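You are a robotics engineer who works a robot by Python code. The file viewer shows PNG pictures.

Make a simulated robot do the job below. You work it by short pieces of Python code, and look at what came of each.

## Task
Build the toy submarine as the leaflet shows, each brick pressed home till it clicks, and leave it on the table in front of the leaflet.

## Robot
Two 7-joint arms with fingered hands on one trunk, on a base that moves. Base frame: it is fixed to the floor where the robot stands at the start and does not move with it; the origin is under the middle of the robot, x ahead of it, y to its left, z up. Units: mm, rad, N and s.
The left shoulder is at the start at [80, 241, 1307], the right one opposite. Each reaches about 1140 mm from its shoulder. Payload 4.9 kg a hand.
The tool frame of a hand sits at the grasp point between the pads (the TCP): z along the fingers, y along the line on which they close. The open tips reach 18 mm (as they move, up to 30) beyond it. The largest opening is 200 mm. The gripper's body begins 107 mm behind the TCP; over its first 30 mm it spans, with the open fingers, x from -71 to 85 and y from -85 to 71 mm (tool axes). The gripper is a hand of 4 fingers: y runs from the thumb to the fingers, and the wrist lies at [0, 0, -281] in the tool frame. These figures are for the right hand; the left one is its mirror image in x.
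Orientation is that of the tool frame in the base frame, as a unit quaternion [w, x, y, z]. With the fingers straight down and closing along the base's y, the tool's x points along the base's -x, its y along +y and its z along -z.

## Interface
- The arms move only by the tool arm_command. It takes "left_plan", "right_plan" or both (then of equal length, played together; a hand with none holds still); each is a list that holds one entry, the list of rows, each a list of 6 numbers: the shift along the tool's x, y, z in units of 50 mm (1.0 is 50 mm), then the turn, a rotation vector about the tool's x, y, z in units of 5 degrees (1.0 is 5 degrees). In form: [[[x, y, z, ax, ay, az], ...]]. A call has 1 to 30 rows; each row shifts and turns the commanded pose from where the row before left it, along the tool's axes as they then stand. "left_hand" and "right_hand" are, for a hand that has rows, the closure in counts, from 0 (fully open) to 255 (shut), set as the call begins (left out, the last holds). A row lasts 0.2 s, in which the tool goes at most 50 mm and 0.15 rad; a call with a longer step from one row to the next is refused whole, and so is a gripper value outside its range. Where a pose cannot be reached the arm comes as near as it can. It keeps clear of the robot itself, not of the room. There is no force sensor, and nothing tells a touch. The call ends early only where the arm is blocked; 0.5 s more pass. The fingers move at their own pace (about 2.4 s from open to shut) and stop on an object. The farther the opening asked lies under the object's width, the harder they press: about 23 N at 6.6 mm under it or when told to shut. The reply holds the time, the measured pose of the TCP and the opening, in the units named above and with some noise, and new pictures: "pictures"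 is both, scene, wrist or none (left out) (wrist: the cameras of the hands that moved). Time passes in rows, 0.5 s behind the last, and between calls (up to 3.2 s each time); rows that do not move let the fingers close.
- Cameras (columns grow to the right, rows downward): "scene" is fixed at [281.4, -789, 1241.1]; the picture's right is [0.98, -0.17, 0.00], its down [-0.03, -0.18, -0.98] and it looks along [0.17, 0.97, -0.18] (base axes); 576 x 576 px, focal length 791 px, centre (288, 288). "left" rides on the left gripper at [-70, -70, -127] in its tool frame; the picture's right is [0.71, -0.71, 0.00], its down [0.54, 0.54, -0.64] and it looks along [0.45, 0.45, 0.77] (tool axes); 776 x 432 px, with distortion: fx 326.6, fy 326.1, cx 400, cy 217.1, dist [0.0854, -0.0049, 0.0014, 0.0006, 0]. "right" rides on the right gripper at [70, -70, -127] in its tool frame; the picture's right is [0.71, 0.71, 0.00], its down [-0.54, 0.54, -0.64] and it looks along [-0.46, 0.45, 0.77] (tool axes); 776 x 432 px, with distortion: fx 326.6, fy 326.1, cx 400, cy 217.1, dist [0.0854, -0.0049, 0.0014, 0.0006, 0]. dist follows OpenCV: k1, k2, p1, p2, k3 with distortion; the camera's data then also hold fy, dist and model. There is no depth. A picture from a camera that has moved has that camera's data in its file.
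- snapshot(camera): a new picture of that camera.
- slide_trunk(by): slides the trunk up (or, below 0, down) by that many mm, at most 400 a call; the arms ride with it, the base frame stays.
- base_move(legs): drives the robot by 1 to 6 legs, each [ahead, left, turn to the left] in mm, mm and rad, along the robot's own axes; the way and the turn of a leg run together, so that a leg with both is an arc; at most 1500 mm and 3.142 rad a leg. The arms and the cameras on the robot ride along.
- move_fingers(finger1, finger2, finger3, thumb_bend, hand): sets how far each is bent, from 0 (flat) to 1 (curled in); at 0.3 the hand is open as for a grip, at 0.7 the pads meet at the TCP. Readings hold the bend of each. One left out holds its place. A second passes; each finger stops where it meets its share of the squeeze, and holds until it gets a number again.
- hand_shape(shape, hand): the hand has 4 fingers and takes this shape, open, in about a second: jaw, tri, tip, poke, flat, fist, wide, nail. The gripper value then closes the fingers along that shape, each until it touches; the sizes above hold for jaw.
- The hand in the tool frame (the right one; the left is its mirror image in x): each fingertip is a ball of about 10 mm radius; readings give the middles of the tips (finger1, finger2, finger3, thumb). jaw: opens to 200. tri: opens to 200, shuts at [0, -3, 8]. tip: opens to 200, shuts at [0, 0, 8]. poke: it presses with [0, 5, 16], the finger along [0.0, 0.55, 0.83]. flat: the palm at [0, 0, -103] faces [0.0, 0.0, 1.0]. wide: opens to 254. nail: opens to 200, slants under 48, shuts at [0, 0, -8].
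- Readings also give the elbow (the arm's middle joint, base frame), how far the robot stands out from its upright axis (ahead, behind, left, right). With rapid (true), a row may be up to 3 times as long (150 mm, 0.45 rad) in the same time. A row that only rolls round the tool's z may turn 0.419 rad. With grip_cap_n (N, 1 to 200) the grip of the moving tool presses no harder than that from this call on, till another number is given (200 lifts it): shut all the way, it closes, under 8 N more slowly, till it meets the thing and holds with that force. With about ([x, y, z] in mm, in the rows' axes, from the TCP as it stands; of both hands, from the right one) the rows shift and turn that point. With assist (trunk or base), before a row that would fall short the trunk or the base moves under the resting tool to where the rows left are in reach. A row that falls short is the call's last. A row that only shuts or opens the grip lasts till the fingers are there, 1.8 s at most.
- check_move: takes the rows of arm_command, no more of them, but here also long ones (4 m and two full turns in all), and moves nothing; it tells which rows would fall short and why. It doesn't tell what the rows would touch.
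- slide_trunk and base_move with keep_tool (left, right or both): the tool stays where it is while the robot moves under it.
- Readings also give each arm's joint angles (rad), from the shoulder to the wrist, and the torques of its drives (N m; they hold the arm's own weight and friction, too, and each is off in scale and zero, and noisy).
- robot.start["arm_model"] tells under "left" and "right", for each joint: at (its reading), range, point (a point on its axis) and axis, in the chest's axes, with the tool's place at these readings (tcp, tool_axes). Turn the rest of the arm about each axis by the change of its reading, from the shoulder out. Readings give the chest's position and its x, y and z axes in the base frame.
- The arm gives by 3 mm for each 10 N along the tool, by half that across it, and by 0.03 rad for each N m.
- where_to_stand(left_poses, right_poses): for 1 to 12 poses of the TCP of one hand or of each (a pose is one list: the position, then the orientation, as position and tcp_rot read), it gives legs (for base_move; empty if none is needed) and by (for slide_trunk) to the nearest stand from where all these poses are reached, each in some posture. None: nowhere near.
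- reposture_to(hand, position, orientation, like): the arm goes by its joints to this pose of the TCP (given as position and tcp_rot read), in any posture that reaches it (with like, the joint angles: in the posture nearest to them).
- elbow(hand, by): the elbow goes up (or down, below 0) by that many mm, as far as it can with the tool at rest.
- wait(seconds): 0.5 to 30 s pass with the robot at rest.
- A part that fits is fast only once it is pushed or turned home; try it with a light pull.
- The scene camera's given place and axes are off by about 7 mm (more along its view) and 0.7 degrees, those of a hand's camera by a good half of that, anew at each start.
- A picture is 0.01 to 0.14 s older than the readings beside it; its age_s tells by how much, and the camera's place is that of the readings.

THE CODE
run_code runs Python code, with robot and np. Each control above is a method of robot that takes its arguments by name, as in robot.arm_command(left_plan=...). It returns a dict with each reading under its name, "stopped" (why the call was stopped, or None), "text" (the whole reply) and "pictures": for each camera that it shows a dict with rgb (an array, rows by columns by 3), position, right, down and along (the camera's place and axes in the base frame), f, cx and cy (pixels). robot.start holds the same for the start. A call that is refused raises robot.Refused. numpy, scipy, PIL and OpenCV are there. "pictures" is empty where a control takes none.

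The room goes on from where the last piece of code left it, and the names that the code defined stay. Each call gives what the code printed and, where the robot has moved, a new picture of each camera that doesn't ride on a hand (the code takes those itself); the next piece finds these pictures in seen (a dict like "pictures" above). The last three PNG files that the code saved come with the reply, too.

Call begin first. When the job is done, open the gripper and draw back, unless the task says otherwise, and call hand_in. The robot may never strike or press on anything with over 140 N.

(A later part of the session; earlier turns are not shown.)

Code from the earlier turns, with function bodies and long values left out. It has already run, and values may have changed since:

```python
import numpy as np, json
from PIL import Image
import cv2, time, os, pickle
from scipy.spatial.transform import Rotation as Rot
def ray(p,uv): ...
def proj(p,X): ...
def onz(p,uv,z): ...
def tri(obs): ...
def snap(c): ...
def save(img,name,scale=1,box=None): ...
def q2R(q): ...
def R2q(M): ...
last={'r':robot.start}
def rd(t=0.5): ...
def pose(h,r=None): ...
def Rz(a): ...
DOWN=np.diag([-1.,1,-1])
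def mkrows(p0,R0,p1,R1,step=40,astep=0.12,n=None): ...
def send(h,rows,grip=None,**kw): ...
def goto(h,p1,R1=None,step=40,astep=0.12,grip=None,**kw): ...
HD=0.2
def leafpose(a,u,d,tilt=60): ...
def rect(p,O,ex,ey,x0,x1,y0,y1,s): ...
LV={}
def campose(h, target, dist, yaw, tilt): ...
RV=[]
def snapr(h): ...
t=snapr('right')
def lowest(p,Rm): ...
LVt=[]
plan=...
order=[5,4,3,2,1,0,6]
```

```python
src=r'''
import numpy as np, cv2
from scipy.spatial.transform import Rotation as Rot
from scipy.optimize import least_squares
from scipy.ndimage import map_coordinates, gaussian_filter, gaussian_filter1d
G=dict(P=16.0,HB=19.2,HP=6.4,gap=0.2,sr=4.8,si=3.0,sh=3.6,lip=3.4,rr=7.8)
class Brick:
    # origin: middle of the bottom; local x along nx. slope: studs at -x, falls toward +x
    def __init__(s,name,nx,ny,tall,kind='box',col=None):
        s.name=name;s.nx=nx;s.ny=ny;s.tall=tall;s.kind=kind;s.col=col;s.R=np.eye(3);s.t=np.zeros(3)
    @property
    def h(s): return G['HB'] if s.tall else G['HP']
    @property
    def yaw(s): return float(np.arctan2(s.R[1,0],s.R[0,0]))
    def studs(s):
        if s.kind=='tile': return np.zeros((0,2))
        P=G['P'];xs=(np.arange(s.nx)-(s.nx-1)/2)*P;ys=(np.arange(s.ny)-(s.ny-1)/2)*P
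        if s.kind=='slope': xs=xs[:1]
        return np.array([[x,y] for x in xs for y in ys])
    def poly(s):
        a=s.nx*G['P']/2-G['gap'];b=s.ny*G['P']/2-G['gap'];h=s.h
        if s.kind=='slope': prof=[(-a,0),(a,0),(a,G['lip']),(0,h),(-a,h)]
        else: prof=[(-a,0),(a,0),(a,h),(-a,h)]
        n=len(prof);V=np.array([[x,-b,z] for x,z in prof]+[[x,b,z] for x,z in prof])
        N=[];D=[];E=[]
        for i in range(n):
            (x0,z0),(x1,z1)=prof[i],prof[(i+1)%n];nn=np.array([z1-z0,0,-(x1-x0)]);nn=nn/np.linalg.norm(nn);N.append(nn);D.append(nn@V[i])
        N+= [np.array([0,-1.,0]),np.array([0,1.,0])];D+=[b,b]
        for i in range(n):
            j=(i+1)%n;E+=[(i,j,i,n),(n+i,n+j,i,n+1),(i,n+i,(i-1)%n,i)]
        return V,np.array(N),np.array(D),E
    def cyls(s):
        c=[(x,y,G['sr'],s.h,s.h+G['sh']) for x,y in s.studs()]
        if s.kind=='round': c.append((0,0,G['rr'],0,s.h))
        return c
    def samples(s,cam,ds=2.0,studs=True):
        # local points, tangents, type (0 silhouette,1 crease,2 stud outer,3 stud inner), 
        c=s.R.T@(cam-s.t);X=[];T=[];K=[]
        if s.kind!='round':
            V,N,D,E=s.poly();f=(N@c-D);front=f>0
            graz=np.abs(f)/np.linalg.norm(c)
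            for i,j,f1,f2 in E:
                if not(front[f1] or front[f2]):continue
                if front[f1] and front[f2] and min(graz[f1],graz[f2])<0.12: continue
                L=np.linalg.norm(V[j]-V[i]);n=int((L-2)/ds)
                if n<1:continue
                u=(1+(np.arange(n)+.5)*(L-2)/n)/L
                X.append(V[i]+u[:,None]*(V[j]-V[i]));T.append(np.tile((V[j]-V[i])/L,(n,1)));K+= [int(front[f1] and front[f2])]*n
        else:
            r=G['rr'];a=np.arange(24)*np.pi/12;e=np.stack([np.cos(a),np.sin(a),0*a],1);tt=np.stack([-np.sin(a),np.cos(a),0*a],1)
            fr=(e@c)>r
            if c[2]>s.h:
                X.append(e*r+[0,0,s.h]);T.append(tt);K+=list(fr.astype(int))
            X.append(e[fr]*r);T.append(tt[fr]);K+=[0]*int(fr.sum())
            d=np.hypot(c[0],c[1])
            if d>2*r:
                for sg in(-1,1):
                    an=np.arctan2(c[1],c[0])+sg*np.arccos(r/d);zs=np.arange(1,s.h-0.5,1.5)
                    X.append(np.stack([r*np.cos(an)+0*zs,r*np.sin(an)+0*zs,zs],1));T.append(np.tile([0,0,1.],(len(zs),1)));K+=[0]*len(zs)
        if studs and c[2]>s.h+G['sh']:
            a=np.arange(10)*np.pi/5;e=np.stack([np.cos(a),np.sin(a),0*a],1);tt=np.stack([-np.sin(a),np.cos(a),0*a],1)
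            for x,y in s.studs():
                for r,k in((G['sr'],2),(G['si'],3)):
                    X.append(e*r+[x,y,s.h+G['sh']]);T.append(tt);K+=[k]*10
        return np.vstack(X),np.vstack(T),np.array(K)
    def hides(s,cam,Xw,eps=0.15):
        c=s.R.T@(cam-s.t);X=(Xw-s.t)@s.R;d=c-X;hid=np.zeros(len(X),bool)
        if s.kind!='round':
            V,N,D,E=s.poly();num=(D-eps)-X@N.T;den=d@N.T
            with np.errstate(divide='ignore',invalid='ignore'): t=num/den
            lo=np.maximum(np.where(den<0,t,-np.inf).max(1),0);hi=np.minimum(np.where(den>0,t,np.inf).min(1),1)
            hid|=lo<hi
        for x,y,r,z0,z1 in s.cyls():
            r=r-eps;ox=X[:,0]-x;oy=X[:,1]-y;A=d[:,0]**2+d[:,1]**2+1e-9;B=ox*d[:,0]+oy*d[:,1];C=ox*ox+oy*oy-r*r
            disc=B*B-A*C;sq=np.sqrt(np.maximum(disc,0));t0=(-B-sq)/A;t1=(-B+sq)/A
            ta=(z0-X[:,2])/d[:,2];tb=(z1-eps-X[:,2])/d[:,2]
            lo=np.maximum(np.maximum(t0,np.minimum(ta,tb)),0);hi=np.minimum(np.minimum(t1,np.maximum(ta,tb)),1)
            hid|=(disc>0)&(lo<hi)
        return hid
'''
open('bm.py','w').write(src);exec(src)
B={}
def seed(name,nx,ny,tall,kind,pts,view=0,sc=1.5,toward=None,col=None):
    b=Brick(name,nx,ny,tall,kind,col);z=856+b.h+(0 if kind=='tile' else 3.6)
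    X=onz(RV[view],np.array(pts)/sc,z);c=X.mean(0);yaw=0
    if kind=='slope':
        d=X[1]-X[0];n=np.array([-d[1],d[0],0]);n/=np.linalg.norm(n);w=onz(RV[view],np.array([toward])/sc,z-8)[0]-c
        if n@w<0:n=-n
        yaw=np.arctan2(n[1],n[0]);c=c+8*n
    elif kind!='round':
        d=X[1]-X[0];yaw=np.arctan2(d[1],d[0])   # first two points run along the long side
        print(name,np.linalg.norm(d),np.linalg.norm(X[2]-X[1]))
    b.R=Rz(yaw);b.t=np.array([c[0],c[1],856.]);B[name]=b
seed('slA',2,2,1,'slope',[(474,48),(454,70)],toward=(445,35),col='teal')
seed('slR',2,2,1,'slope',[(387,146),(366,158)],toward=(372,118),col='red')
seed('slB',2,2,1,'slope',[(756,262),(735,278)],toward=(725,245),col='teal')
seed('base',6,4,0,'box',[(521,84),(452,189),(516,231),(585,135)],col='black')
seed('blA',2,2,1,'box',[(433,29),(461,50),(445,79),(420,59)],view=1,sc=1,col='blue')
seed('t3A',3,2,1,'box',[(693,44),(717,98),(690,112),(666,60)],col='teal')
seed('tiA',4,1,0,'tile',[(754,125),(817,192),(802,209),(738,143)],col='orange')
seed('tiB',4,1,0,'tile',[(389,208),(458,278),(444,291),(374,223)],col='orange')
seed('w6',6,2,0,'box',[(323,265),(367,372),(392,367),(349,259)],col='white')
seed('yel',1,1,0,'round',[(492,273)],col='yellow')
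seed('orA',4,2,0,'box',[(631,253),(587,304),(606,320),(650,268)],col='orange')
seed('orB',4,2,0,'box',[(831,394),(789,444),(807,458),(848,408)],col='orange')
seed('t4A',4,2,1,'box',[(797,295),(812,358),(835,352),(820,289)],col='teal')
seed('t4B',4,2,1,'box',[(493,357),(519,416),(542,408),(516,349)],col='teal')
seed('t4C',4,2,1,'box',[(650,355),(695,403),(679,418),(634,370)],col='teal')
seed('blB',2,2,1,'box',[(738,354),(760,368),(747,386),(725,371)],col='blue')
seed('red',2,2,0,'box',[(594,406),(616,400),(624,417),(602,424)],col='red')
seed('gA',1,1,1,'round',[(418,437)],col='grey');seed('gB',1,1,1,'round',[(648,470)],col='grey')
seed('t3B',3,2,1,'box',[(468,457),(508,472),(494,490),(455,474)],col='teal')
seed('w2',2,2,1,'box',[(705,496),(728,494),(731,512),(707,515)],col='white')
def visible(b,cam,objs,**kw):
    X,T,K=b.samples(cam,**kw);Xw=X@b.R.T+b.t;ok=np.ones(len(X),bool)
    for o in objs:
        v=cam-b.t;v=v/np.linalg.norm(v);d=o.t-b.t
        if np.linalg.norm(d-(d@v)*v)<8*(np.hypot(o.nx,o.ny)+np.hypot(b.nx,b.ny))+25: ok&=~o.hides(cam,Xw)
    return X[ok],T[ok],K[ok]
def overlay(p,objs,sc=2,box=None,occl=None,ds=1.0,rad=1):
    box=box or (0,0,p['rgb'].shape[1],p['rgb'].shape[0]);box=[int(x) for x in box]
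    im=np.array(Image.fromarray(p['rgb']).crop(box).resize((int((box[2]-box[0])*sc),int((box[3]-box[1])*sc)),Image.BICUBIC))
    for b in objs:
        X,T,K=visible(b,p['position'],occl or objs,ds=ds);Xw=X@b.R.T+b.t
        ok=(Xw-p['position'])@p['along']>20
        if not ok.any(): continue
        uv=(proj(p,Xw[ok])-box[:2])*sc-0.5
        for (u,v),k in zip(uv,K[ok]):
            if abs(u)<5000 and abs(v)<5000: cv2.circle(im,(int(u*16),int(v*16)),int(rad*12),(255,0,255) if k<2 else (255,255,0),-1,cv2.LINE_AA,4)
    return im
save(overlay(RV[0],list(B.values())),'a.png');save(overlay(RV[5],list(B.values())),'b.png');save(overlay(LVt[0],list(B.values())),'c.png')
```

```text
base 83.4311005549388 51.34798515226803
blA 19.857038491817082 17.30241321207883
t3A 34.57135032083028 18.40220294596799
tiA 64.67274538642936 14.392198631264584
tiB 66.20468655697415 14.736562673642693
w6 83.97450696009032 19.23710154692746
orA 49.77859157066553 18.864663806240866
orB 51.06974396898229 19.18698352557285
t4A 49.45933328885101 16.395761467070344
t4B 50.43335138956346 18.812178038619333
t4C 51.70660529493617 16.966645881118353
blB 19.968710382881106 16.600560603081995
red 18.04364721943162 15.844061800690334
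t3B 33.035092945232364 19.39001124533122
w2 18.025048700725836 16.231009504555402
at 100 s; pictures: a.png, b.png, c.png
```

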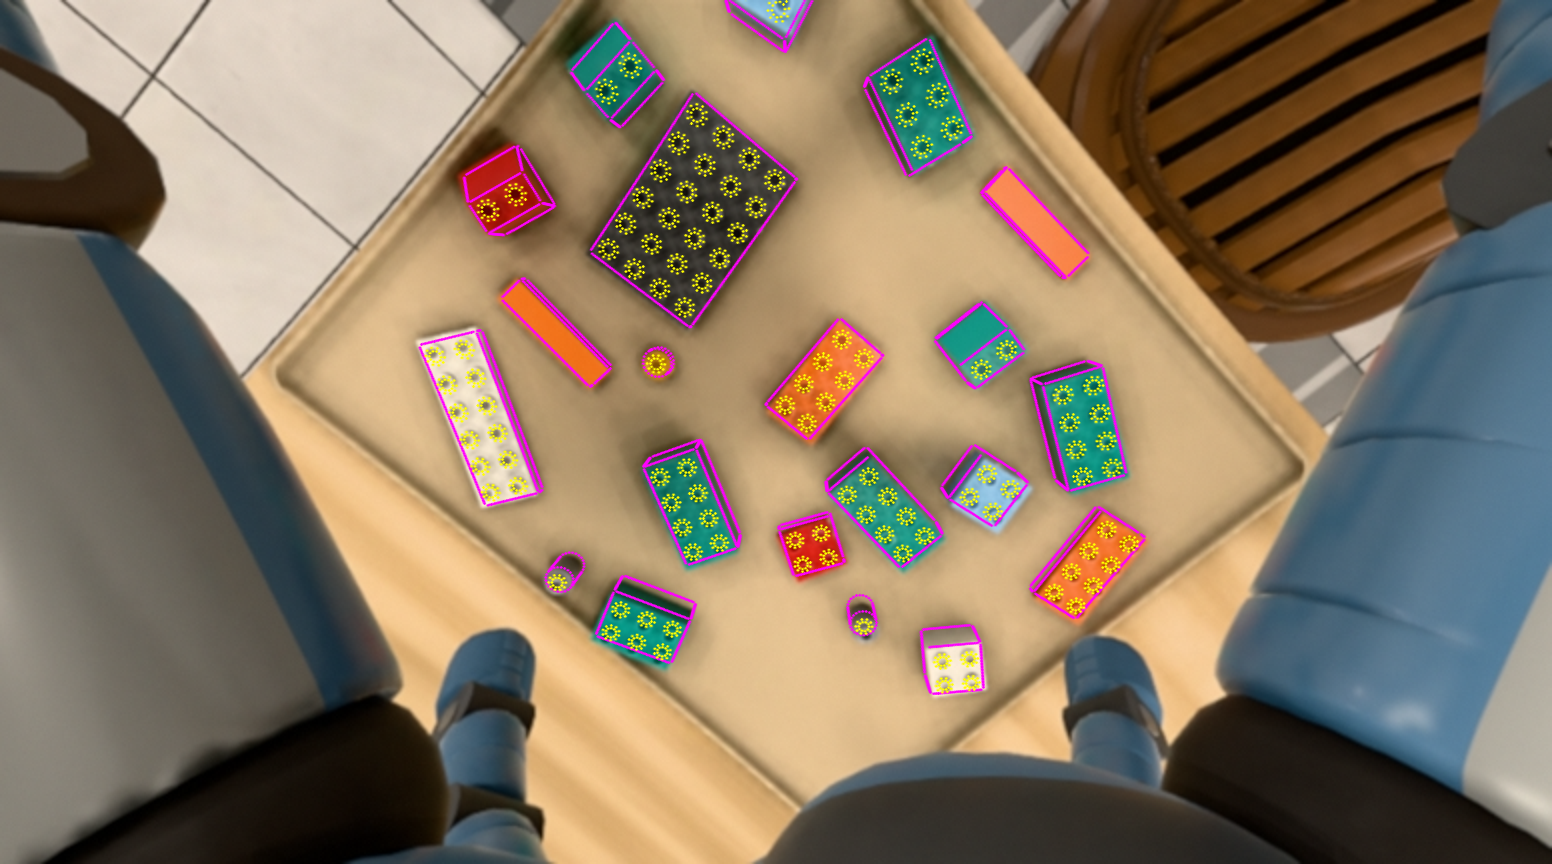

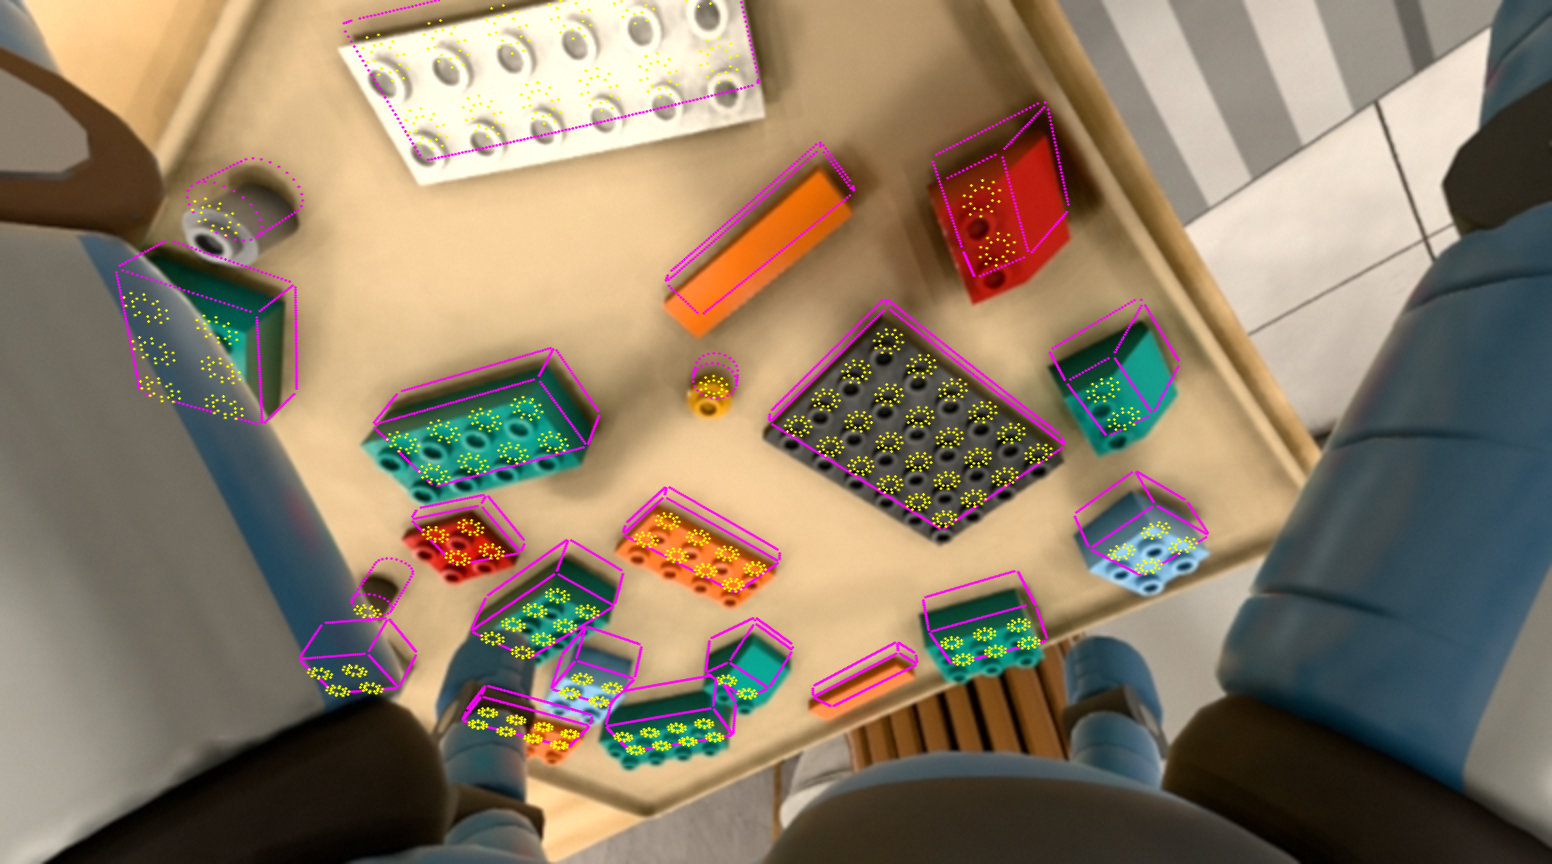

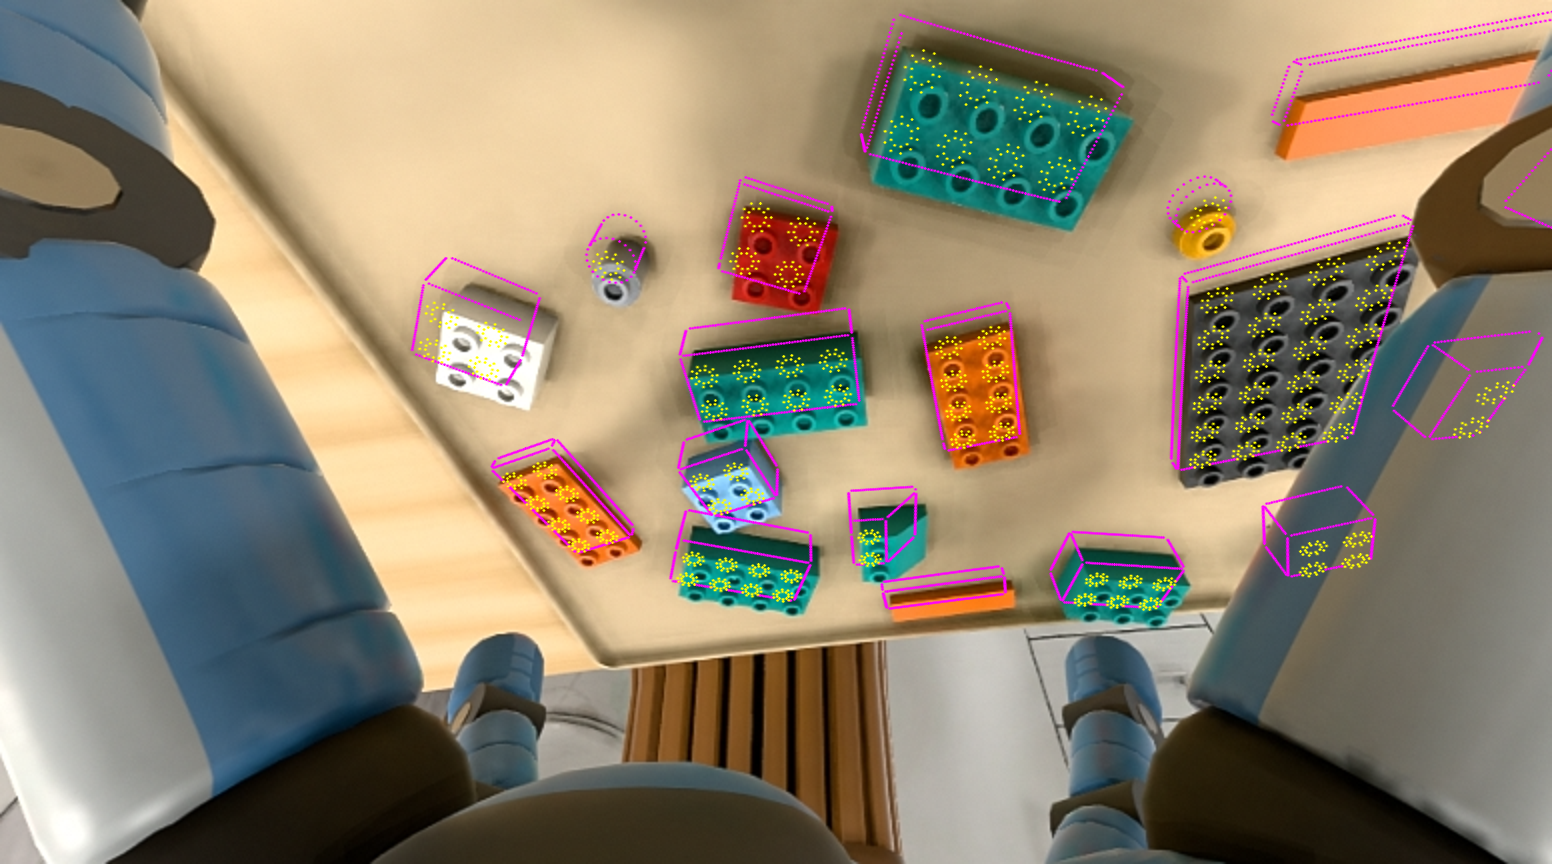

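```python
src2=r'''
def prep(p):
    if 'lab' not in p:
        im=p['rgb'].astype(np.float32)
        p['lab']=np.stack([gaussian_filter(im[...,i],0.5) for i in range(3)],0)
    return p['lab']
def corr(p,d):
    # p with the mount correction d (tx,ty,tz, rx,ry,rz in camera axes)
    M=np.stack([p['right'],p['down'],p['along']],1);U,_,Vt=np.linalg.svd(M);M=U@Vt
    q=dict(p);q['position']=p['position']+M@d[:3];M=M@Rot.from_rotvec(d[3:]).as_matrix()
    q['right'],q['down'],q['along']=M.T;return q
def match(p,Xw,Tw,K,rng,mask=None,thr=4.0):
    im=prep(p);uv=proj(p,Xw);tv=proj(p,Xw+0.3*Tw)-uv;ln=np.linalg.norm(tv,axis=1);tv/=ln[:,None]+1e-9
    n=np.stack([-tv[:,1],tv[:,0]],1);H,W=im.shape[1:]
    ok=(uv[:,0]>rng+2)&(uv[:,0]<W-rng-2)&(uv[:,1]>rng+2)&(uv[:,1]<H-rng-2)&((Xw-p['position'])@p['along']>30)
    if mask is not None:
        ii=np.clip(uv.astype(int),0,[W-1,H-1]);ok&=mask[ii[:,1],ii[:,0]]==0
    st=0.25;s=np.arange(-rng-1.5,rng+1.5+1e-6,st);prof=0
    for o in(-0.7,0,0.7):
        P=uv[:,None,:]+s[None,:,None]*n[:,None,:]+o*tv[:,None,:]*(K<2)[:,None,None]-0.5
        prof=prof+np.stack([map_coordinates(im[c],[P[...,1],P[...,0]],order=1,mode='nearest') for c in range(3)],-1)/3
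    g=gaussian_filter1d(prof,2.0,axis=1,order=1,mode='nearest')/st
    lum=g.mean(-1,keepdims=True);g=np.sqrt((lum[...,0]**2)+3*((g-lum)**2).mean(-1))
    pk=np.zeros_like(g,bool);pk[:,1:-1]=(g[:,1:-1]>g[:,:-2])&(g[:,1:-1]>=g[:,2:]);pk&=(np.abs(s)<=rng)[None]
    sc=np.where(pk,g*np.exp(-0.5*(s/(0.7*rng))**2)[None],0);i=np.clip(sc.argmax(1),1,len(s)-2);r=np.arange(len(i))
    a,b,c=g[r,i-1],g[r,i],g[r,i+1];off=s[i]+st*np.clip(0.5*(a-c)/(a-2*b+c-1e-9),-1,1)
    ok&=(sc[r,i]>0)&(b>thr)
    return uv+off[:,None]*n,n,ok,b
'''
open('bm.py','a').write(src2);exec(src2)
def mkmask(polys):
    m=np.zeros((432,776),np.uint8)
    for q in polys: cv2.fillPoly(m,[np.array(q,np.int32)],1)
    return cv2.dilate(m,np.ones((9,9)))
Mw_r=mkmask([[(0,0),(30,10),(85,70),(75,122),(135,215),(200,340),(215,350),(235,312),(268,312),(275,432),(0,432)],[(776,0),(740,10),(715,100),(705,135),(605,340),(580,345),(570,315),(528,315),(525,372),(420,378),(380,432),(776,432)]])
Mw_l=mkmask([[(0,0),(70,0),(110,100),(100,135),(212,340),(225,350),(240,312),(272,312),(275,385),(390,378),(430,432),(0,432)],[(776,0),(760,10),(700,100),(705,140),(590,345),(575,345),(565,315),(530,315),(520,432),(776,432)]])
views=RV+LVt
for v in views: v['mask']=Mw_r if v['hand']=='right' else Mw_l; prep(v)
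# coarse: yellow blob
obs=[]
for v in views:
    hsv=cv2.cvtColor(v['rgb'],cv2.COLOR_RGB2HSV);m=((hsv[...,0]>17)&(hsv[...,0]<30)&(hsv[...,1]>190)&(hsv[...,2]>110)).astype(np.uint8)
    n,lab,st,ce=cv2.connectedComponentsWithStats(m);u=proj(v,B['yel'].t+[0,0,14])[0]
    k=[i for i in range(1,n) if st[i,4]>40 and np.linalg.norm(ce[i]-u)<30]
    if k: obs.append((v,ce[k[0]]+0.5))
for h in('right','left'): print(tri([o for o in obs if o[0]['hand']==h]))
```

```text
(array([679.97, 311.22, 869.8 ]), [np.float64(1.164418513786063), np.float64(1.9996373557357663), np.float64(0.6661541320076898), np.float64(2.4941679393260276), np.float64(1.1345720496962475), np.float64(1.2879528856588205), np.float64(0.35337619266318054), np.float64(1.4127716342287528), np.float64(0.569531588826977)])
(array([676.37, 313.71, 870.68]), [np.float64(1.2174728118202827), np.float64(2.7725672804533565), np.float64(1.3524741796172453), np.float64(2.579456234286471), np.float64(2.860023144712332)])
at 100 s; pictures: none, as the robot has not moved
```

```python
c0=RV[0]['position']
for b in B.values():
    vv=1 if b.name=='blA' else 0;c0=RV[vv]['position']
    top=b.t+[0,0,b.h+3.6];k=(c0[2]-(top[2]+9))/(c0[2]-top[2]);top=c0+(top-c0)*k;b.t=top-[0,0,b.h+3.6]
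names=list(B);objs=list(B.values())
cal={'right':np.zeros(6),'left':np.zeros(6)};vd=np.zeros((len(views),6));FL=np.array([865.,0,0])
def setb(x):
    for i,b in enumerate(objs):
        b.t=np.array([x[3*i],x[3*i+1],FLc[0]]);b.R=Rz(x[3*i+2])
def ba(rng,usestud,free_view,wv=(0.3,0.0015),scale=False):
    global vd,FLc,SC
    data=[]
    for vi,v in enumerate(views):
        q=corr(v,cal[v['hand']]+vd[vi]);Xs=[];Ts=[];Ks=[];Is=[];Ls=[]
        for i,b in enumerate(objs):
            X,T,K=visible(b,q['position'],objs,ds=3.0,studs=usestud)
            k=(K!=3)
            Ls.append(X[k]);Xs.append(X[k]@b.R.T+b.t);Ts.append(T[k]@b.R.T);Ks.append(K[k]);Is.append(np.full(k.sum(),i))
        Xs,Ts,Ks,Is,Ls=np.vstack(Xs),np.vstack(Ts),np.concatenate(Ks),np.concatenate(Is),np.vstack(Ls)
        m,n,ok,g=match(q,Xs,Ts,Ks,rng,v['mask'],6)
        data.append((Ls[ok],Is[ok],m[ok],n[ok],Ks[ok]))
    nb=len(objs);nv=len(views)
    x0=np.concatenate([[[b.t[0],b.t[1],b.yaw] for b in objs][i] for i in range(nb)]+[[objs[0].t[2]],cal['right'],cal['left'],vd.ravel()])
    def vres(x,vi):
        bx=x[:3*nb].reshape(-1,3);z=x[3*nb];v=views[vi]
        d=x[3*nb+1:3*nb+7] if v['hand']=='right' else x[3*nb+7:3*nb+13]
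        q=corr(v,d+x[3*nb+13+6*vi:3*nb+19+6*vi]);Lc,I,m,n,K=data[vi]
        c,s=np.cos(bx[I,2]),np.sin(bx[I,2])
        X=np.stack([bx[I,0]+c*Lc[:,0]-s*Lc[:,1],bx[I,1]+s*Lc[:,0]+c*Lc[:,1],z+Lc[:,2]],1)
        return ((proj(q,X)-m)*n).sum(1)
    x=x0.copy()
    for it in range(4):
        H=np.zeros((len(x),len(x)));gv=np.zeros(len(x));allr=[]
        for vi in range(nv):
            r=vres(x,vi);I=data[vi][1];J=np.zeros((len(r),len(x)));allr.append(r)
            for k,e in enumerate((1e-3,1e-3,1e-5)):
                y=x.copy();y[k:3*nb:3]+=e;J[np.arange(len(r)),3*I+k]=(vres(y,vi)-r)/e
            y=x.copy();y[3*nb]+=1e-3;J[:,3*nb]=(vres(y,vi)-r)/1e-3
            o=3*nb+1+(0 if views[vi]['hand']=='right' else 6)
            for k in range(6):
                e=1e-3 if k<3 else 1e-6;y=x.copy();y[o+k]+=e;J[:,o+k]=(vres(y,vi)-r)/e;J[:,3*nb+13+6*vi+k]=J[:,o+k]
            sg=max(0.4,rng/5);w=1/(1+(r/sg)**2)/(sg*sg)/8
            H+=J.T@(J*w[:,None]);gv+=J.T@(w*r)
        pw=np.zeros(len(x));pw[3*nb+1:3*nb+13]=np.tile([1/16]*3+[1/0.007**2]*3,2)
        pw[3*nb+13:]=np.tile([1/wv[0]**2]*3+[1/wv[1]**2]*3,nv)*(1 if free_view else 1e4)
        H+=np.diag(pw+1e-3);gv+=pw*x
        x-=np.linalg.solve(H,gv)
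    for i,b in enumerate(objs):
        b.t=np.array([x[3*i],x[3*i+1],x[3*nb]]);b.R=Rz(x[3*i+2]) if b.kind!='round' else np.eye(3)
    cal['right']=x[3*nb+1:3*nb+7];cal['left']=x[3*nb+7:3*nb+13];vd=x[3*nb+13:].reshape(-1,6)
    r=np.concatenate(allr);print(rng,len(r),'med',np.median(np.abs(r)),'z',x[3*nb],cal['right'][:3],np.degrees(cal['right'][3:]),cal['left'][:3],np.degrees(cal['left'][3:]))
    return data,allr,np.linalg.inv(H)
t0=time.time()
for rng,fv in((7,0),(6,0),(5,0),(4,1),(3,1),(2,1),(2,1)): data,allr,C=ba(rng,False,fv)
print(time.time()-t0);print(np.hstack([vd[:,:3],np.degrees(vd[:,3:])]))
def cv_(i): return corr(views[i],cal[views[i]['hand']]+vd[i])
save(overlay(cv_(5),objs),'a.png');save(overlay(cv_(9),objs),'b.png')
```

```text
7 18358 med 0.8538832495955342 z 867.3708105605448 [-0.37  1.41 -2.8 ] [ 0.14  0.2  -0.19] [-1.   -0.76 -6.14] [-0.16 -0.08 -0.19]
6 18566 med 0.7095654058085528 z 868.1999409615337 [-0.87  1.83 -3.35] [ 0.13  0.32 -0.29] [-1.15 -0.78 -7.56] [-0.22 -0.08 -0.28]
5 18553 med 0.6825986257893671 z 868.4799471547028 [-1.12  1.91 -3.52] [ 0.11  0.38 -0.3 ] [-1.1  -0.51 -7.83] [-0.19 -0.09 -0.32]
4 18519 med 0.27911946301557916 z 866.8204291286348 [-1.4   0.98 -3.04] [ 0.08  0.41 -0.17] [-0.97 -1.02 -7.14] [-0.17 -0.13 -0.17]
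3 18470 med 0.24468176940222394 z 866.5410557793014 [-1.39  0.83 -2.88] [ 0.08  0.41 -0.17] [-1.02 -1.21 -6.91] [-0.18 -0.12 -0.17]
2 18105 med 0.23320420456595456 z 866.4770159213635 [-1.36  0.84 -2.87] [ 0.09  0.4  -0.16] [-1.03 -1.23 -6.85] [-0.18 -0.12 -0.16]
2 18105 med 0.22976910903875689 z 866.4704384035346 [-1.37  0.83 -2.86] [ 0.09  0.4  -0.16] [-1.03 -1.23 -6.84] [-0.18 -0.12 -0.16]
14.375560283660889
[[-0.61 -0.    0.78 -0.   -0.21  0.01]
 [ 0.35  0.05 -0.46 -0.02  0.13  0.  ]
 [ 0.    0.31  0.67 -0.09 -0.07  0.02]
 [ 0.56  0.4   0.31 -0.08  0.11  0.06]
 [-0.46  0.04  0.15  0.07 -0.06 -0.03]
 [ 0.46 -0.46 -0.18  0.06  0.1  -0.03]
 [-0.29 -0.15 -1.23  0.   -0.09  0.02]
 [-0.09  0.02 -0.56 -0.03  0.08 -0.09]
 [ 0.07 -0.2   0.51  0.1   0.02  0.03]
 [ 0.11 -0.36  0.19  0.19  0.03  0.01]
 [-0.2   0.08  0.1  -0.01 -0.11 -0.08]
 [ 0.12 -0.22  0.08  0.02 -0.03  0.03]
 [ 0.2   0.26 -0.24 -0.16  0.12  0.02]
 [-0.15  0.26 -0.36 -0.05 -0.05  0.06]
 [-0.08 -0.04  0.19 -0.    0.03 -0.05]]
at 100 s; pictures: a.png, b.png
```

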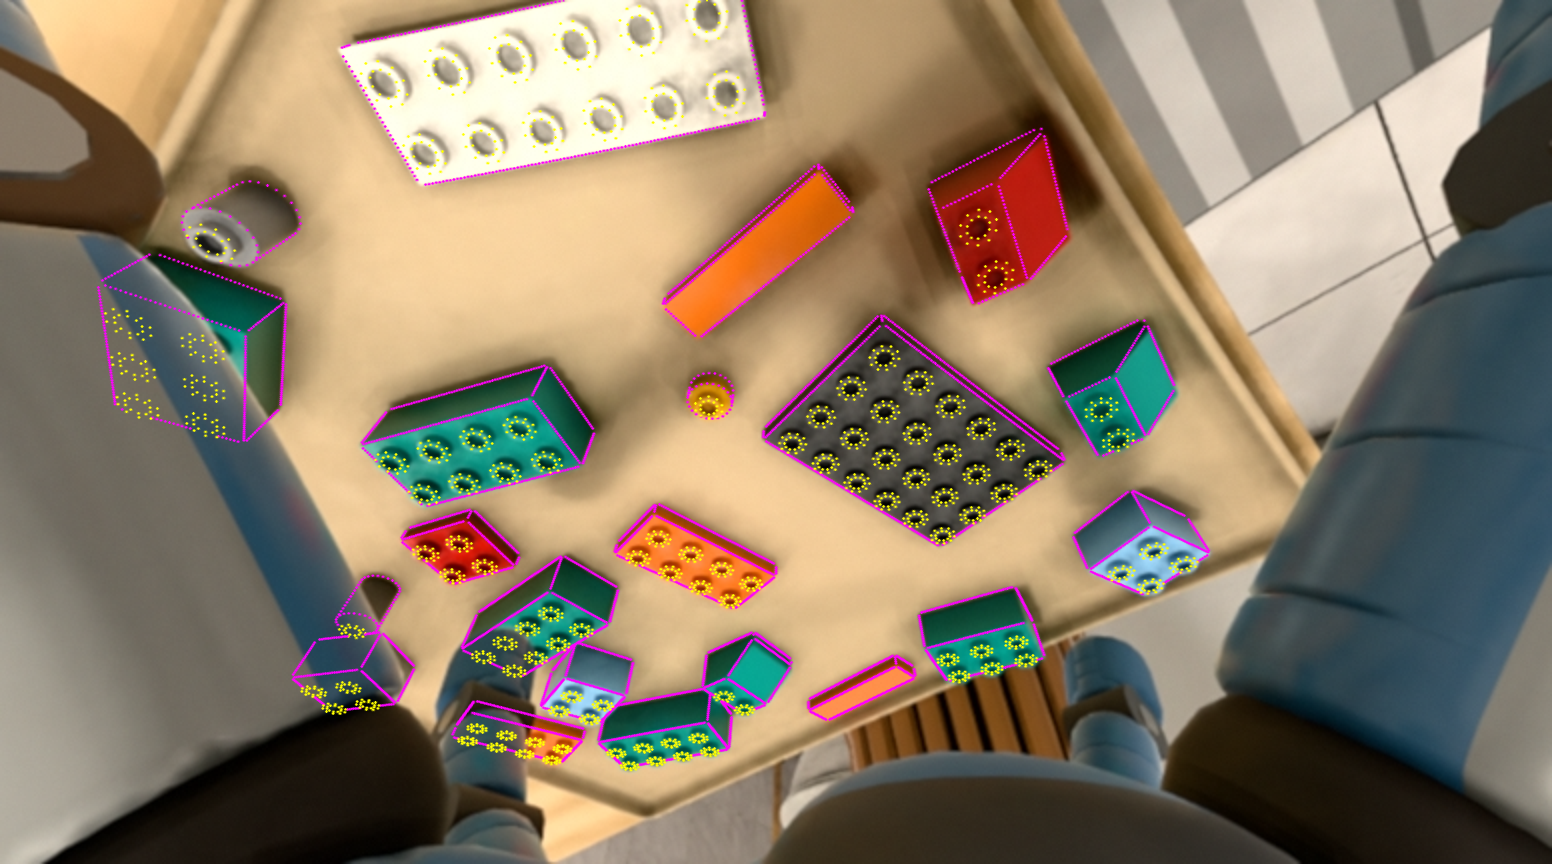

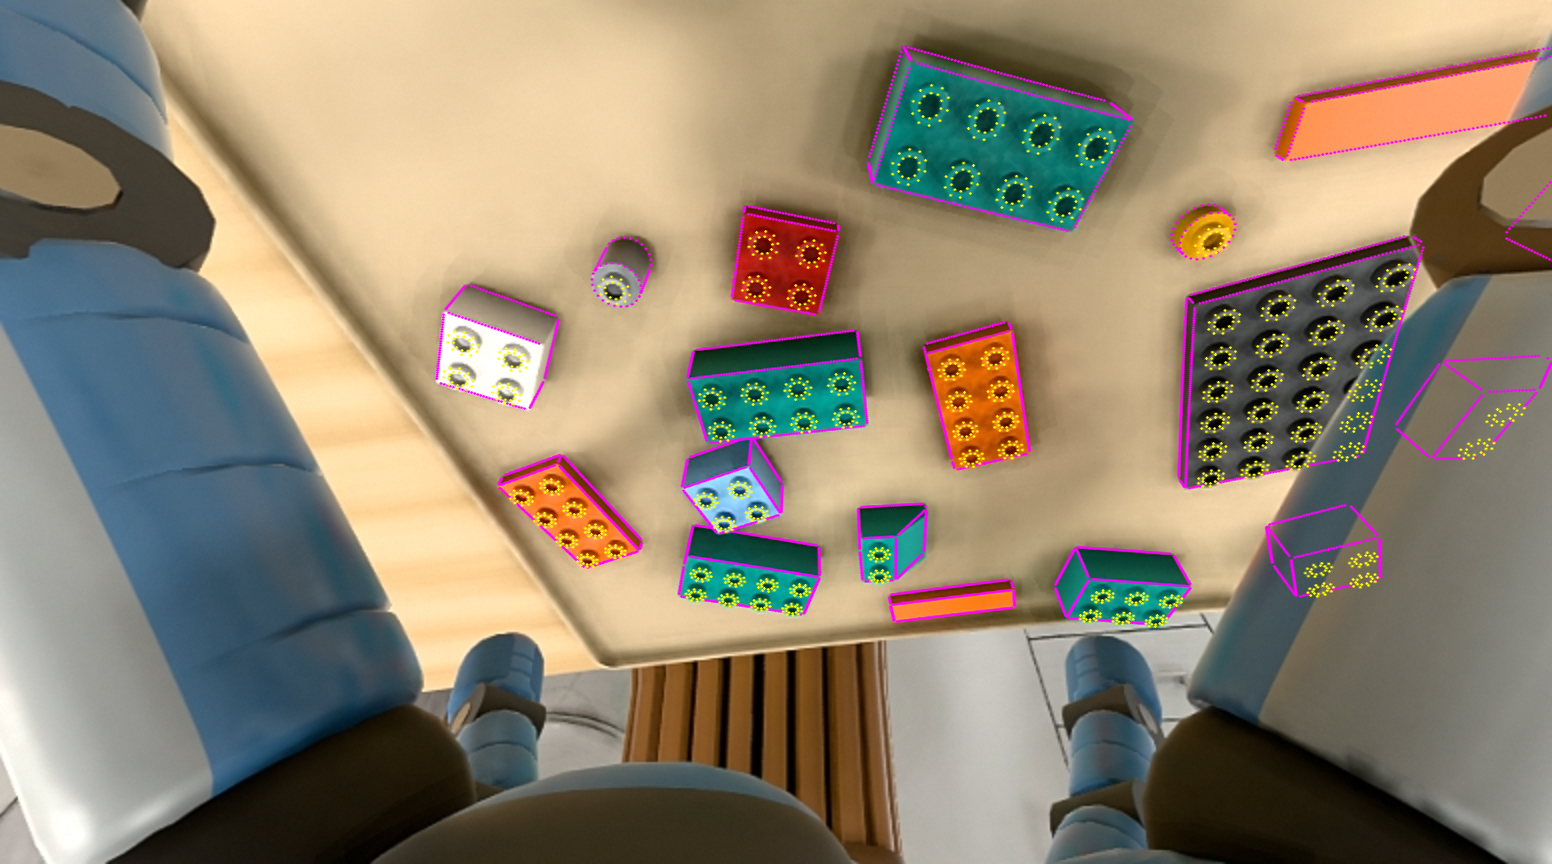

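```python
for b in objs: print(b.name,b.t,round(np.degrees(b.yaw),1))
def grip(h,c,n=1,**kw):
    r=robot.arm_command(**{h+'_plan':[[[0]*6]*n],h+'_hand':int(c)},**kw);last['r']=r;return r
goto('right',[560,150,1020],Rz(HD)@DOWN)
ims=[]
for sh in('tip','nail'):
    robot.hand_shape(shape=sh,hand='right')
    for c in(150,180,200,215,230,245,255):
        r=grip('right',c,2);print(sh,c,r['right_width'],r['right_fingertips'],r['right_bend'])
        if c in(200,230): ims.append(snap('right')['rgb'])
save(np.vstack([np.hstack(ims[:2]),np.hstack(ims[2:])]),'a.png')
```

```text
slA [612.51 188.77 866.47] -86.0
slR [689.53 200.7  866.47] -94.2
slB [529.74 397.31 866.47] -84.9
base [620.62 259.56 866.47] 19.1
blA [529.27 203.11 866.47] 118.6
t3A [499.7  282.97 866.47] 85.5
tiA [475.65 360.77 866.47] 103.4
tiB [715.41 268.94 866.47] 98.8
w6 [778.25 283.48 866.47] 69.7
yel [680.1  311.47 866.47] 0.0
orA [610.16 370.07 866.47] 18.8
orB [541.59 548.07 866.47] 24.6
t4A [508.06 467.02 866.47] 76.1
t4B [710.57 387.22 866.47] 76.6
t4C [621.14 450.2  866.47] 98.7
blB [567.42 471.3  866.47] 114.4
red [670.04 448.77 866.47] 169.2
gA [796.08 379.77 866.47] 0.0
gB [669.15 502.94 866.47] 0.0
t3B [778.2  431.14 866.47] 120.5
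w2 [637.68 552.97 866.47] 156.5
tip 150 83.2 [[145.5, 0.5, -11.9], [0.5, 50.6, 7.8], [-139.6, 0.1, -8.0], [-0.4, -51.4, 7.7]] [0.0, 0.54, 0.0, 0.53]
tip 180 57.0 [[142.4, -0.6, -11.3], [-0.3, 38.7, 8.0], [-146.3, 0.9, -13.7], [0.4, -39.2, 7.6]] [0.0, 0.58, 0.0, 0.58]
tip 200 42.8 [[145.8, 0.0, -13.0], [0.5, 30.8, 7.9], [-146.3, 0.9, -13.7], [-0.4, -31.3, 8.2]] [0.0, 0.62, 0.0, 0.61]
tip 215 31.4 [[143.4, -0.5, -10.9], [0.2, 25.1, 7.5], [-146.3, 0.9, -13.7], [0.2, -24.6, 7.8]] [0.0, 0.64, 0.0, 0.64]
tip 230 19.2 [[142.3, 0.1, -10.4], [0.7, 20.2, 8.1], [-146.8, 0.7, -14.1], [0.0, -19.7, 8.0]] [0.0, 0.66, 0.0, 0.66]
tip 245 9.9 [[132.7, 0.1, -1.9], [0.3, 6.3, 2.6], [-137.5, 0.2, -5.3], [-0.8, -8.8, 4.9]] [0.13, 0.72, 0.11, 0.68]
tip 255 0.2 [[136.0, 0.3, -4.5], [-0.1, 7.1, 7.2], [-137.5, 0.2, -5.3], [0.1, -6.2, 7.2]] [0.12, 0.71, 0.1, 0.7]
nail 150 82.1 [[143.9, 0.2, -10.7], [0.4, 50.0, 7.7], [-145.4, -0.3, -12.8], [-0.2, -50.8, 8.6]] [0.0, 0.54, 0.0, 0.53]
nail 180 55.2 [[143.4, 0.3, -11.8], [0.3, 39.3, -0.9], [-146.2, 0.8, -13.4], [0.7, -38.4, 0.1]] [0.0, 0.61, 0.0, 0.54]
nail 200 43.1 [[143.0, -0.3, -11.4], [1.0, 30.7, -8.5], [-146.2, 0.8, -13.4], [-0.2, -31.0, -7.6]] [0.0, 0.67, 0.0, 0.56]
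nail 215 31.1 [[146.5, -0.4, -13.6], [0.4, 25.2, -8.6], [-146.2, 0.8, -13.4], [0.1, -26.0, -8.1]] [0.0, 0.7, 0.0, 0.59]
nail 230 19.9 [[144.7, 0.3, -12.2], [-0.1, 19.0, -10.0], [-146.2, 0.8, -13.4], [-0.5, -18.9, -8.5]] [0.0, 0.72, 0.0, 0.61]
nail 245 6.1 [[143.2, 0.0, -11.0], [0.1, 9.6, -9.8], [-142.7, -0.3, -10.9], [0.2, -11.4, -8.4]] [0.0, 0.75, 0.0, 0.64]
nail 255 0.0 [[135.7, -0.6, -4.6], [0.3, 7.1, -9.3], [-128.1, 0.1, 0.2], [0.2, -5.9, -9.0]] [0.13, 0.76, 0.15, 0.88]
at 126 s; pictures: scene, a.png
```

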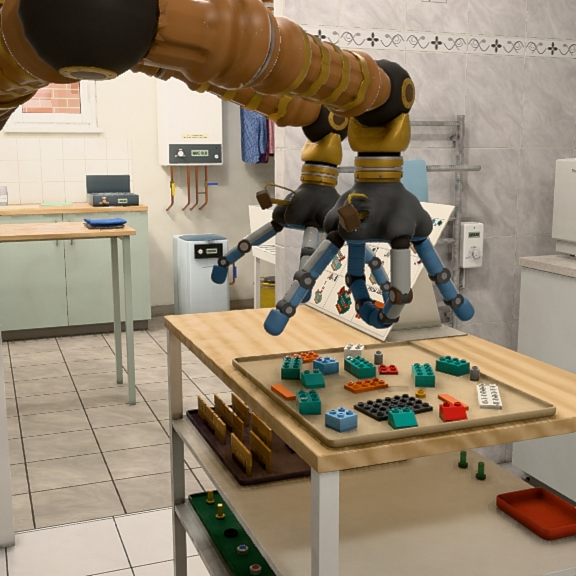

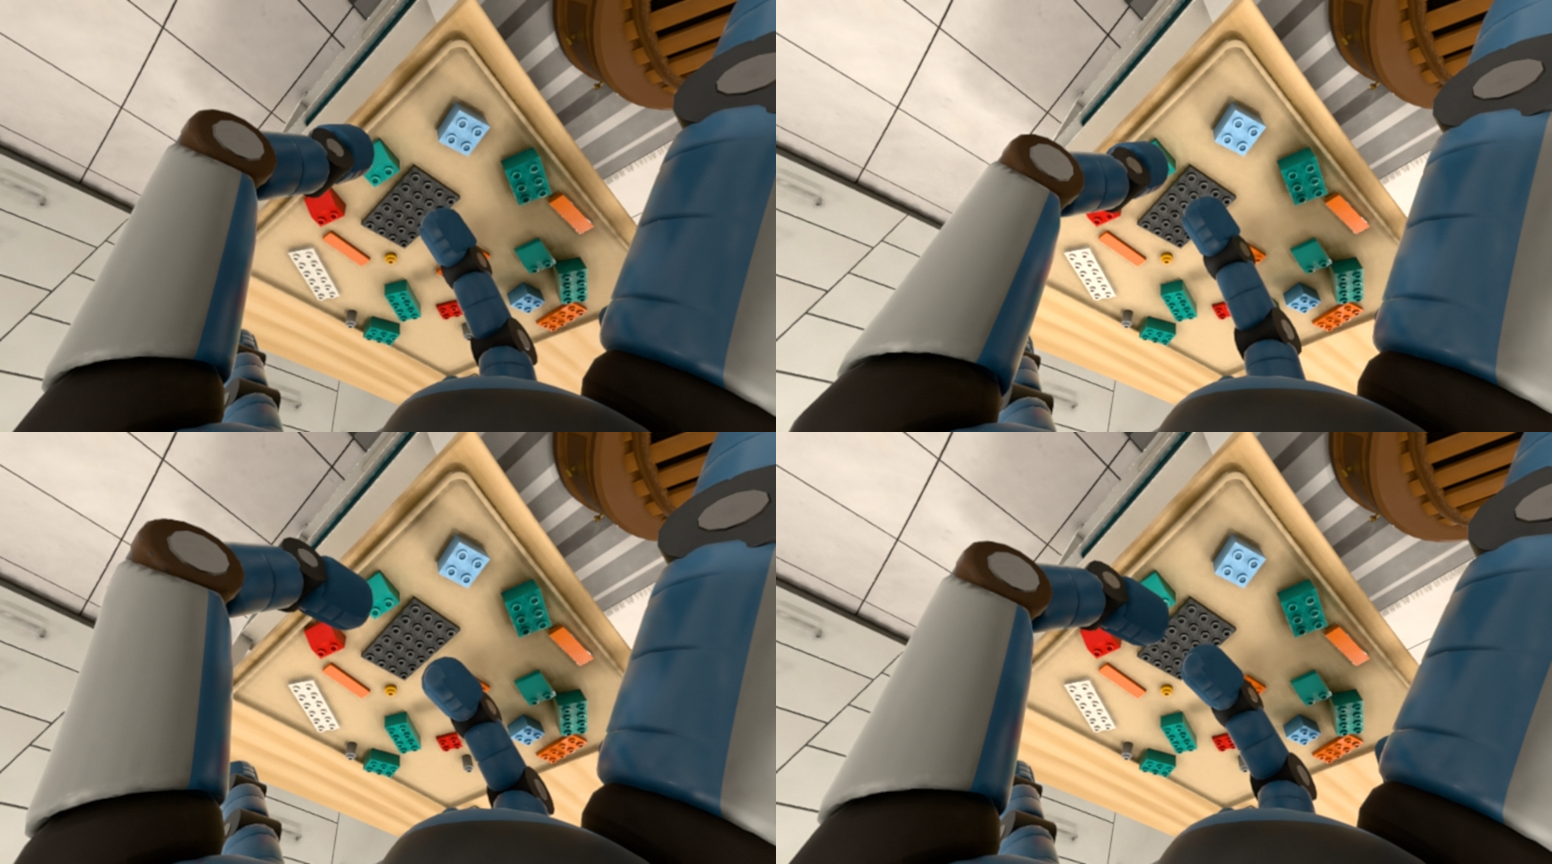

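```python
robot.hand_shape(shape='fist',hand='left');robot.hand_shape(shape='tip',hand='right')
r=robot.slide_trunk(by=300);last['r']=r
print(pose('left')[0],r['left_joint angles'],r['left_elbow'])
try:
    r=robot.reposture_to(hand='left',position=[400,900,1380],orientation=[float(x) for x in R2q(Rz(HD)@DOWN)],like=[0.9,1.75,-1.4,2.0,1.8,-1.7,-0.4]);last['r']=r
    print(r['text'])
except robot.Refused as e: print('refused',e)
```

```text
[ 519.7  422.  1304.1] [-1.325, 1.829, 1.967, 1.492, -1.824, -1.398, -0.501] [199.2, 397.7, 1700.7]
refused it found no way there; nothing moved
at 133 s; pictures: scene
```

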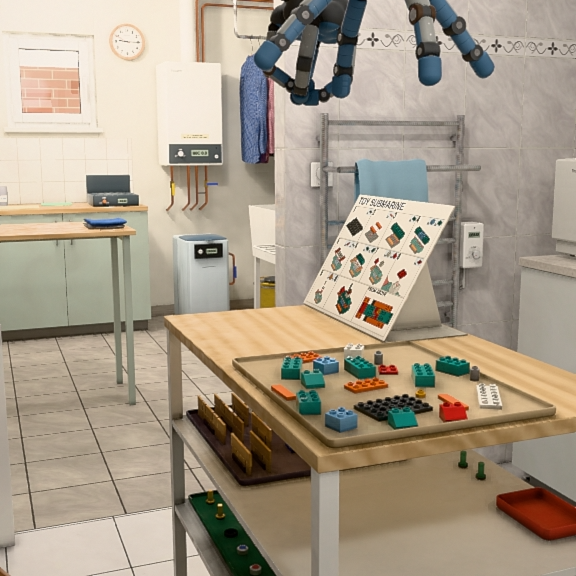

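```python
def goto(h,p1,R1=None,step=40,astep=0.12,grip=None,tol=6,**kw):
    p0,R0=pose(h)
    if R1 is None:R1=R0
    p1=np.array(p1,float)
    r=send(h,mkrows(p0,R0,p1,R1,step,astep),grip,**kw)
    e=np.linalg.norm(pose(h)[0]-p1)
    if e>tol or r['stopped']:
        print(r['text'][:300],'...',r['text'][-400:]);raise RuntimeError('short by %.1f'%e)
    return r
def chk(h,p1,R1=None):
    p0,R0=pose(h)
    if R1 is None:R1=R0
    return robot.check_move(**{h+'_plan':[mkrows(p0,R0,np.array(p1,float),R1)[:30]]})['text'].split('\n')[0]
print(last['r']['text'])
for p in([560,600,1320],[600,700,1330],[520,800,1330]):
    print(chk('left',p),chk('left',p,Rz(HD-0.8)@DOWN))
```

```text
time_s: 132.9
left_position: [519.7, 422.0, 1304.1]
left_tcp_rot: [-0.01, 0.779, 0.621, -0.087]
left_width: 0.0
left_shape: fist
left_bend: [0.77, 0.79, 0.78, 1.0]
left_fingertips: [[-8.5, -5.9, -14.8], [3.8, 2.5, -15.0], [4.3, -10.1, -14.0], [-0.3, 3.3, -30.2]]
left_joint angles: [-1.325, 1.829, 1.967, 1.492, -1.824, -1.398, -0.501]
left_joint torques: [0.9, 34.08, -12.02, -1.71, 0.28, -0.72, 0.11]
left_elbow: [199.2, 397.7, 1700.7]
right_position: [560.3, 148.9, 1321.8]
right_tcp_rot: [0.0, -0.099, 0.995, 0.001]
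right_width: 198.5
right_shape: tip
right_bend: [0.0, 0.3, 0.0, 0.31]
right_fingertips: [[146.7, -0.1, -13.3], [0.4, 108.5, 7.7], [-145.8, -0.1, -12.9], [0.5, -110.4, 8.2]]
right_joint angles: [1.417, 1.67, -1.669, 2.007, 1.627, -1.456, -0.986]
right_joint torques: [0.03, 29.97, 13.67, -1.89, -0.05, -0.42, -0.16]
right_elbow: [264.7, -98.3, 1644.6]
trunk travel left (down, up): [-622.0, 218.0]
robot x, y, heading: [-58.2, 523.6, 0.199]
stands out: [687.0, 304.0, 329.0, 763.0]
chest position: [-80.5, 510.9, 1605.3]
chest axes: [[0.9792, 0.2021, 0.0161], [-0.2021, 0.9793, 0.004], [-0.015, -0.0072, 0.9999]]
every row is in reach every row is in reach
every row is in reach every row is in reach
every row is in reach every row is in reach
at 133 s; pictures: scene
```

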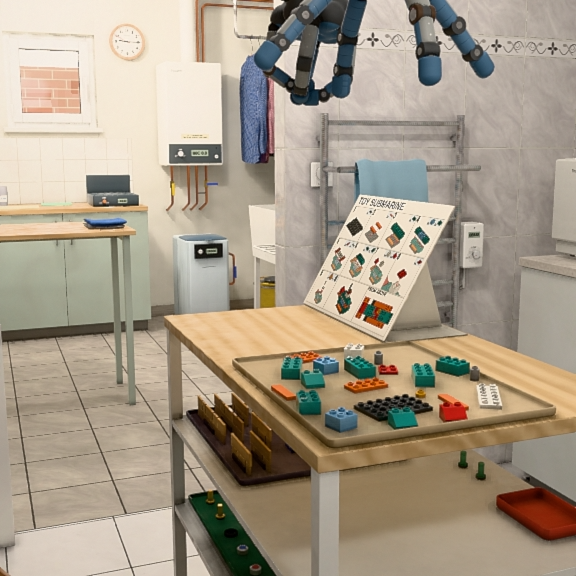

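```python
goto('left',[560,700,1340],Rz(HD-0.8)@DOWN);goto('left',[520,950,1380],Rz(HD)@DOWN)
print(last['r']['left_joint angles'],last['r']['left_elbow'])
try:
    r=robot.reposture_to(hand='left',position=[520,950,1380],orientation=[float(x) for x in R2q(Rz(HD)@DOWN)],like=[0.9,1.75,-1.4,1.8,1.8,-1.7,-0.4]);last['r']=r
    print(r['text'])
except robot.Refused as e: print('refused',e)
```

```text
[-0.749, 1.813, 1.686, 1.799, -1.798, -1.412, 0.553] [367.4, 583.9, 1708.5]
refused it found no way there; nothing moved
at 137 s; pictures: scene
```

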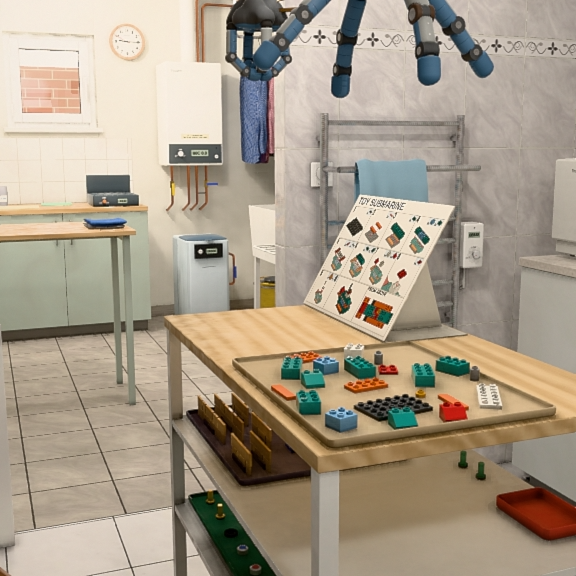

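```python
AM=robot.start['arm_model']
def fk(h,q):
    m=AM[h];Rm=np.eye(3);t=np.zeros(3);pts=[]
    for i in range(7):
        a=np.array(m['axis'][i]);a=a/np.linalg.norm(a);pt=np.array(m['point'][i]);pts.append(Rm@pt+t)
        Ri=Rot.from_rotvec(a*(q[i]-m['at'][i])).as_matrix()
        t=Rm@(pt-Ri@pt)+t;Rm=Rm@Ri
    r=last['r'];C=np.array(r['chest axes']).T;c=np.array(r['chest position'])
    return C@(Rm@np.array(m['tcp'])+t)+c,C@Rm@np.array(m['tool_axes']).T,np.array(pts)@C.T+c
print(fk('left',last['r']['left_joint angles'])[:2],pose('left'))
def ik(h,p,Rm,q0):
    lo,hi=np.array(AM[h]['range']).T
    f=lambda q:np.concatenate([fk(h,q)[0]-p,300*Rot.from_matrix(fk(h,q)[1].T@Rm).as_rotvec(),2*(q-q0)])
    s=least_squares(f,np.clip(q0,lo+.01,hi-.01),bounds=(lo,hi));return s.x,np.linalg.norm(s.fun[:6])
Rf=Rz(HD)@Rot.from_euler('y',-np.radians(80)).as_matrix()@DOWN
pf=np.array([780,950,1480.])
print(chk('left',pf,Rf))
for q0 in([-0.7,1.8,1.6,1.8,-1.8,-1.4,0.5],[0,0.6,0,1.9,0,-1,0],[0.9,1.5,-1.2,1.9,0.6,-1,-0.4]):
    q,e=ik('left',pf,Rf,np.array(q0));print(q,e,fk('left',q)[2][3])
```

```text
(array([ 535.22,  949.17, 1367.84]), array([[-0.98, -0.2 , -0.02],
       [-0.2 ,  0.98,  0.  ],
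       [ 0.01,  0.01, -1.  ]])) (array([ 519.5,  948.5, 1380.1]), array([[-0.98, -0.2 , -0.  ],
       [-0.2 ,  0.98,  0.  ],
       [-0.  ,  0.  , -1.  ]]))
every row is in reach
[-0.9   1.41  1.61  1.92 -0.04 -1.05  0.13] 0.051126452689776114 [ 333.83  519.09 1527.77]
[-0.35  0.57  0.48  1.92  0.02 -1.06  1.3 ] 0.026614896398116965 [ 241.49  747.86 1248.14]
[ 0.42  0.58 -0.5   1.92  0.04 -1.04  1.81] 0.056824934009839206 [ 203.07  913.03 1249.37]
at 137 s; pictures: scene
```

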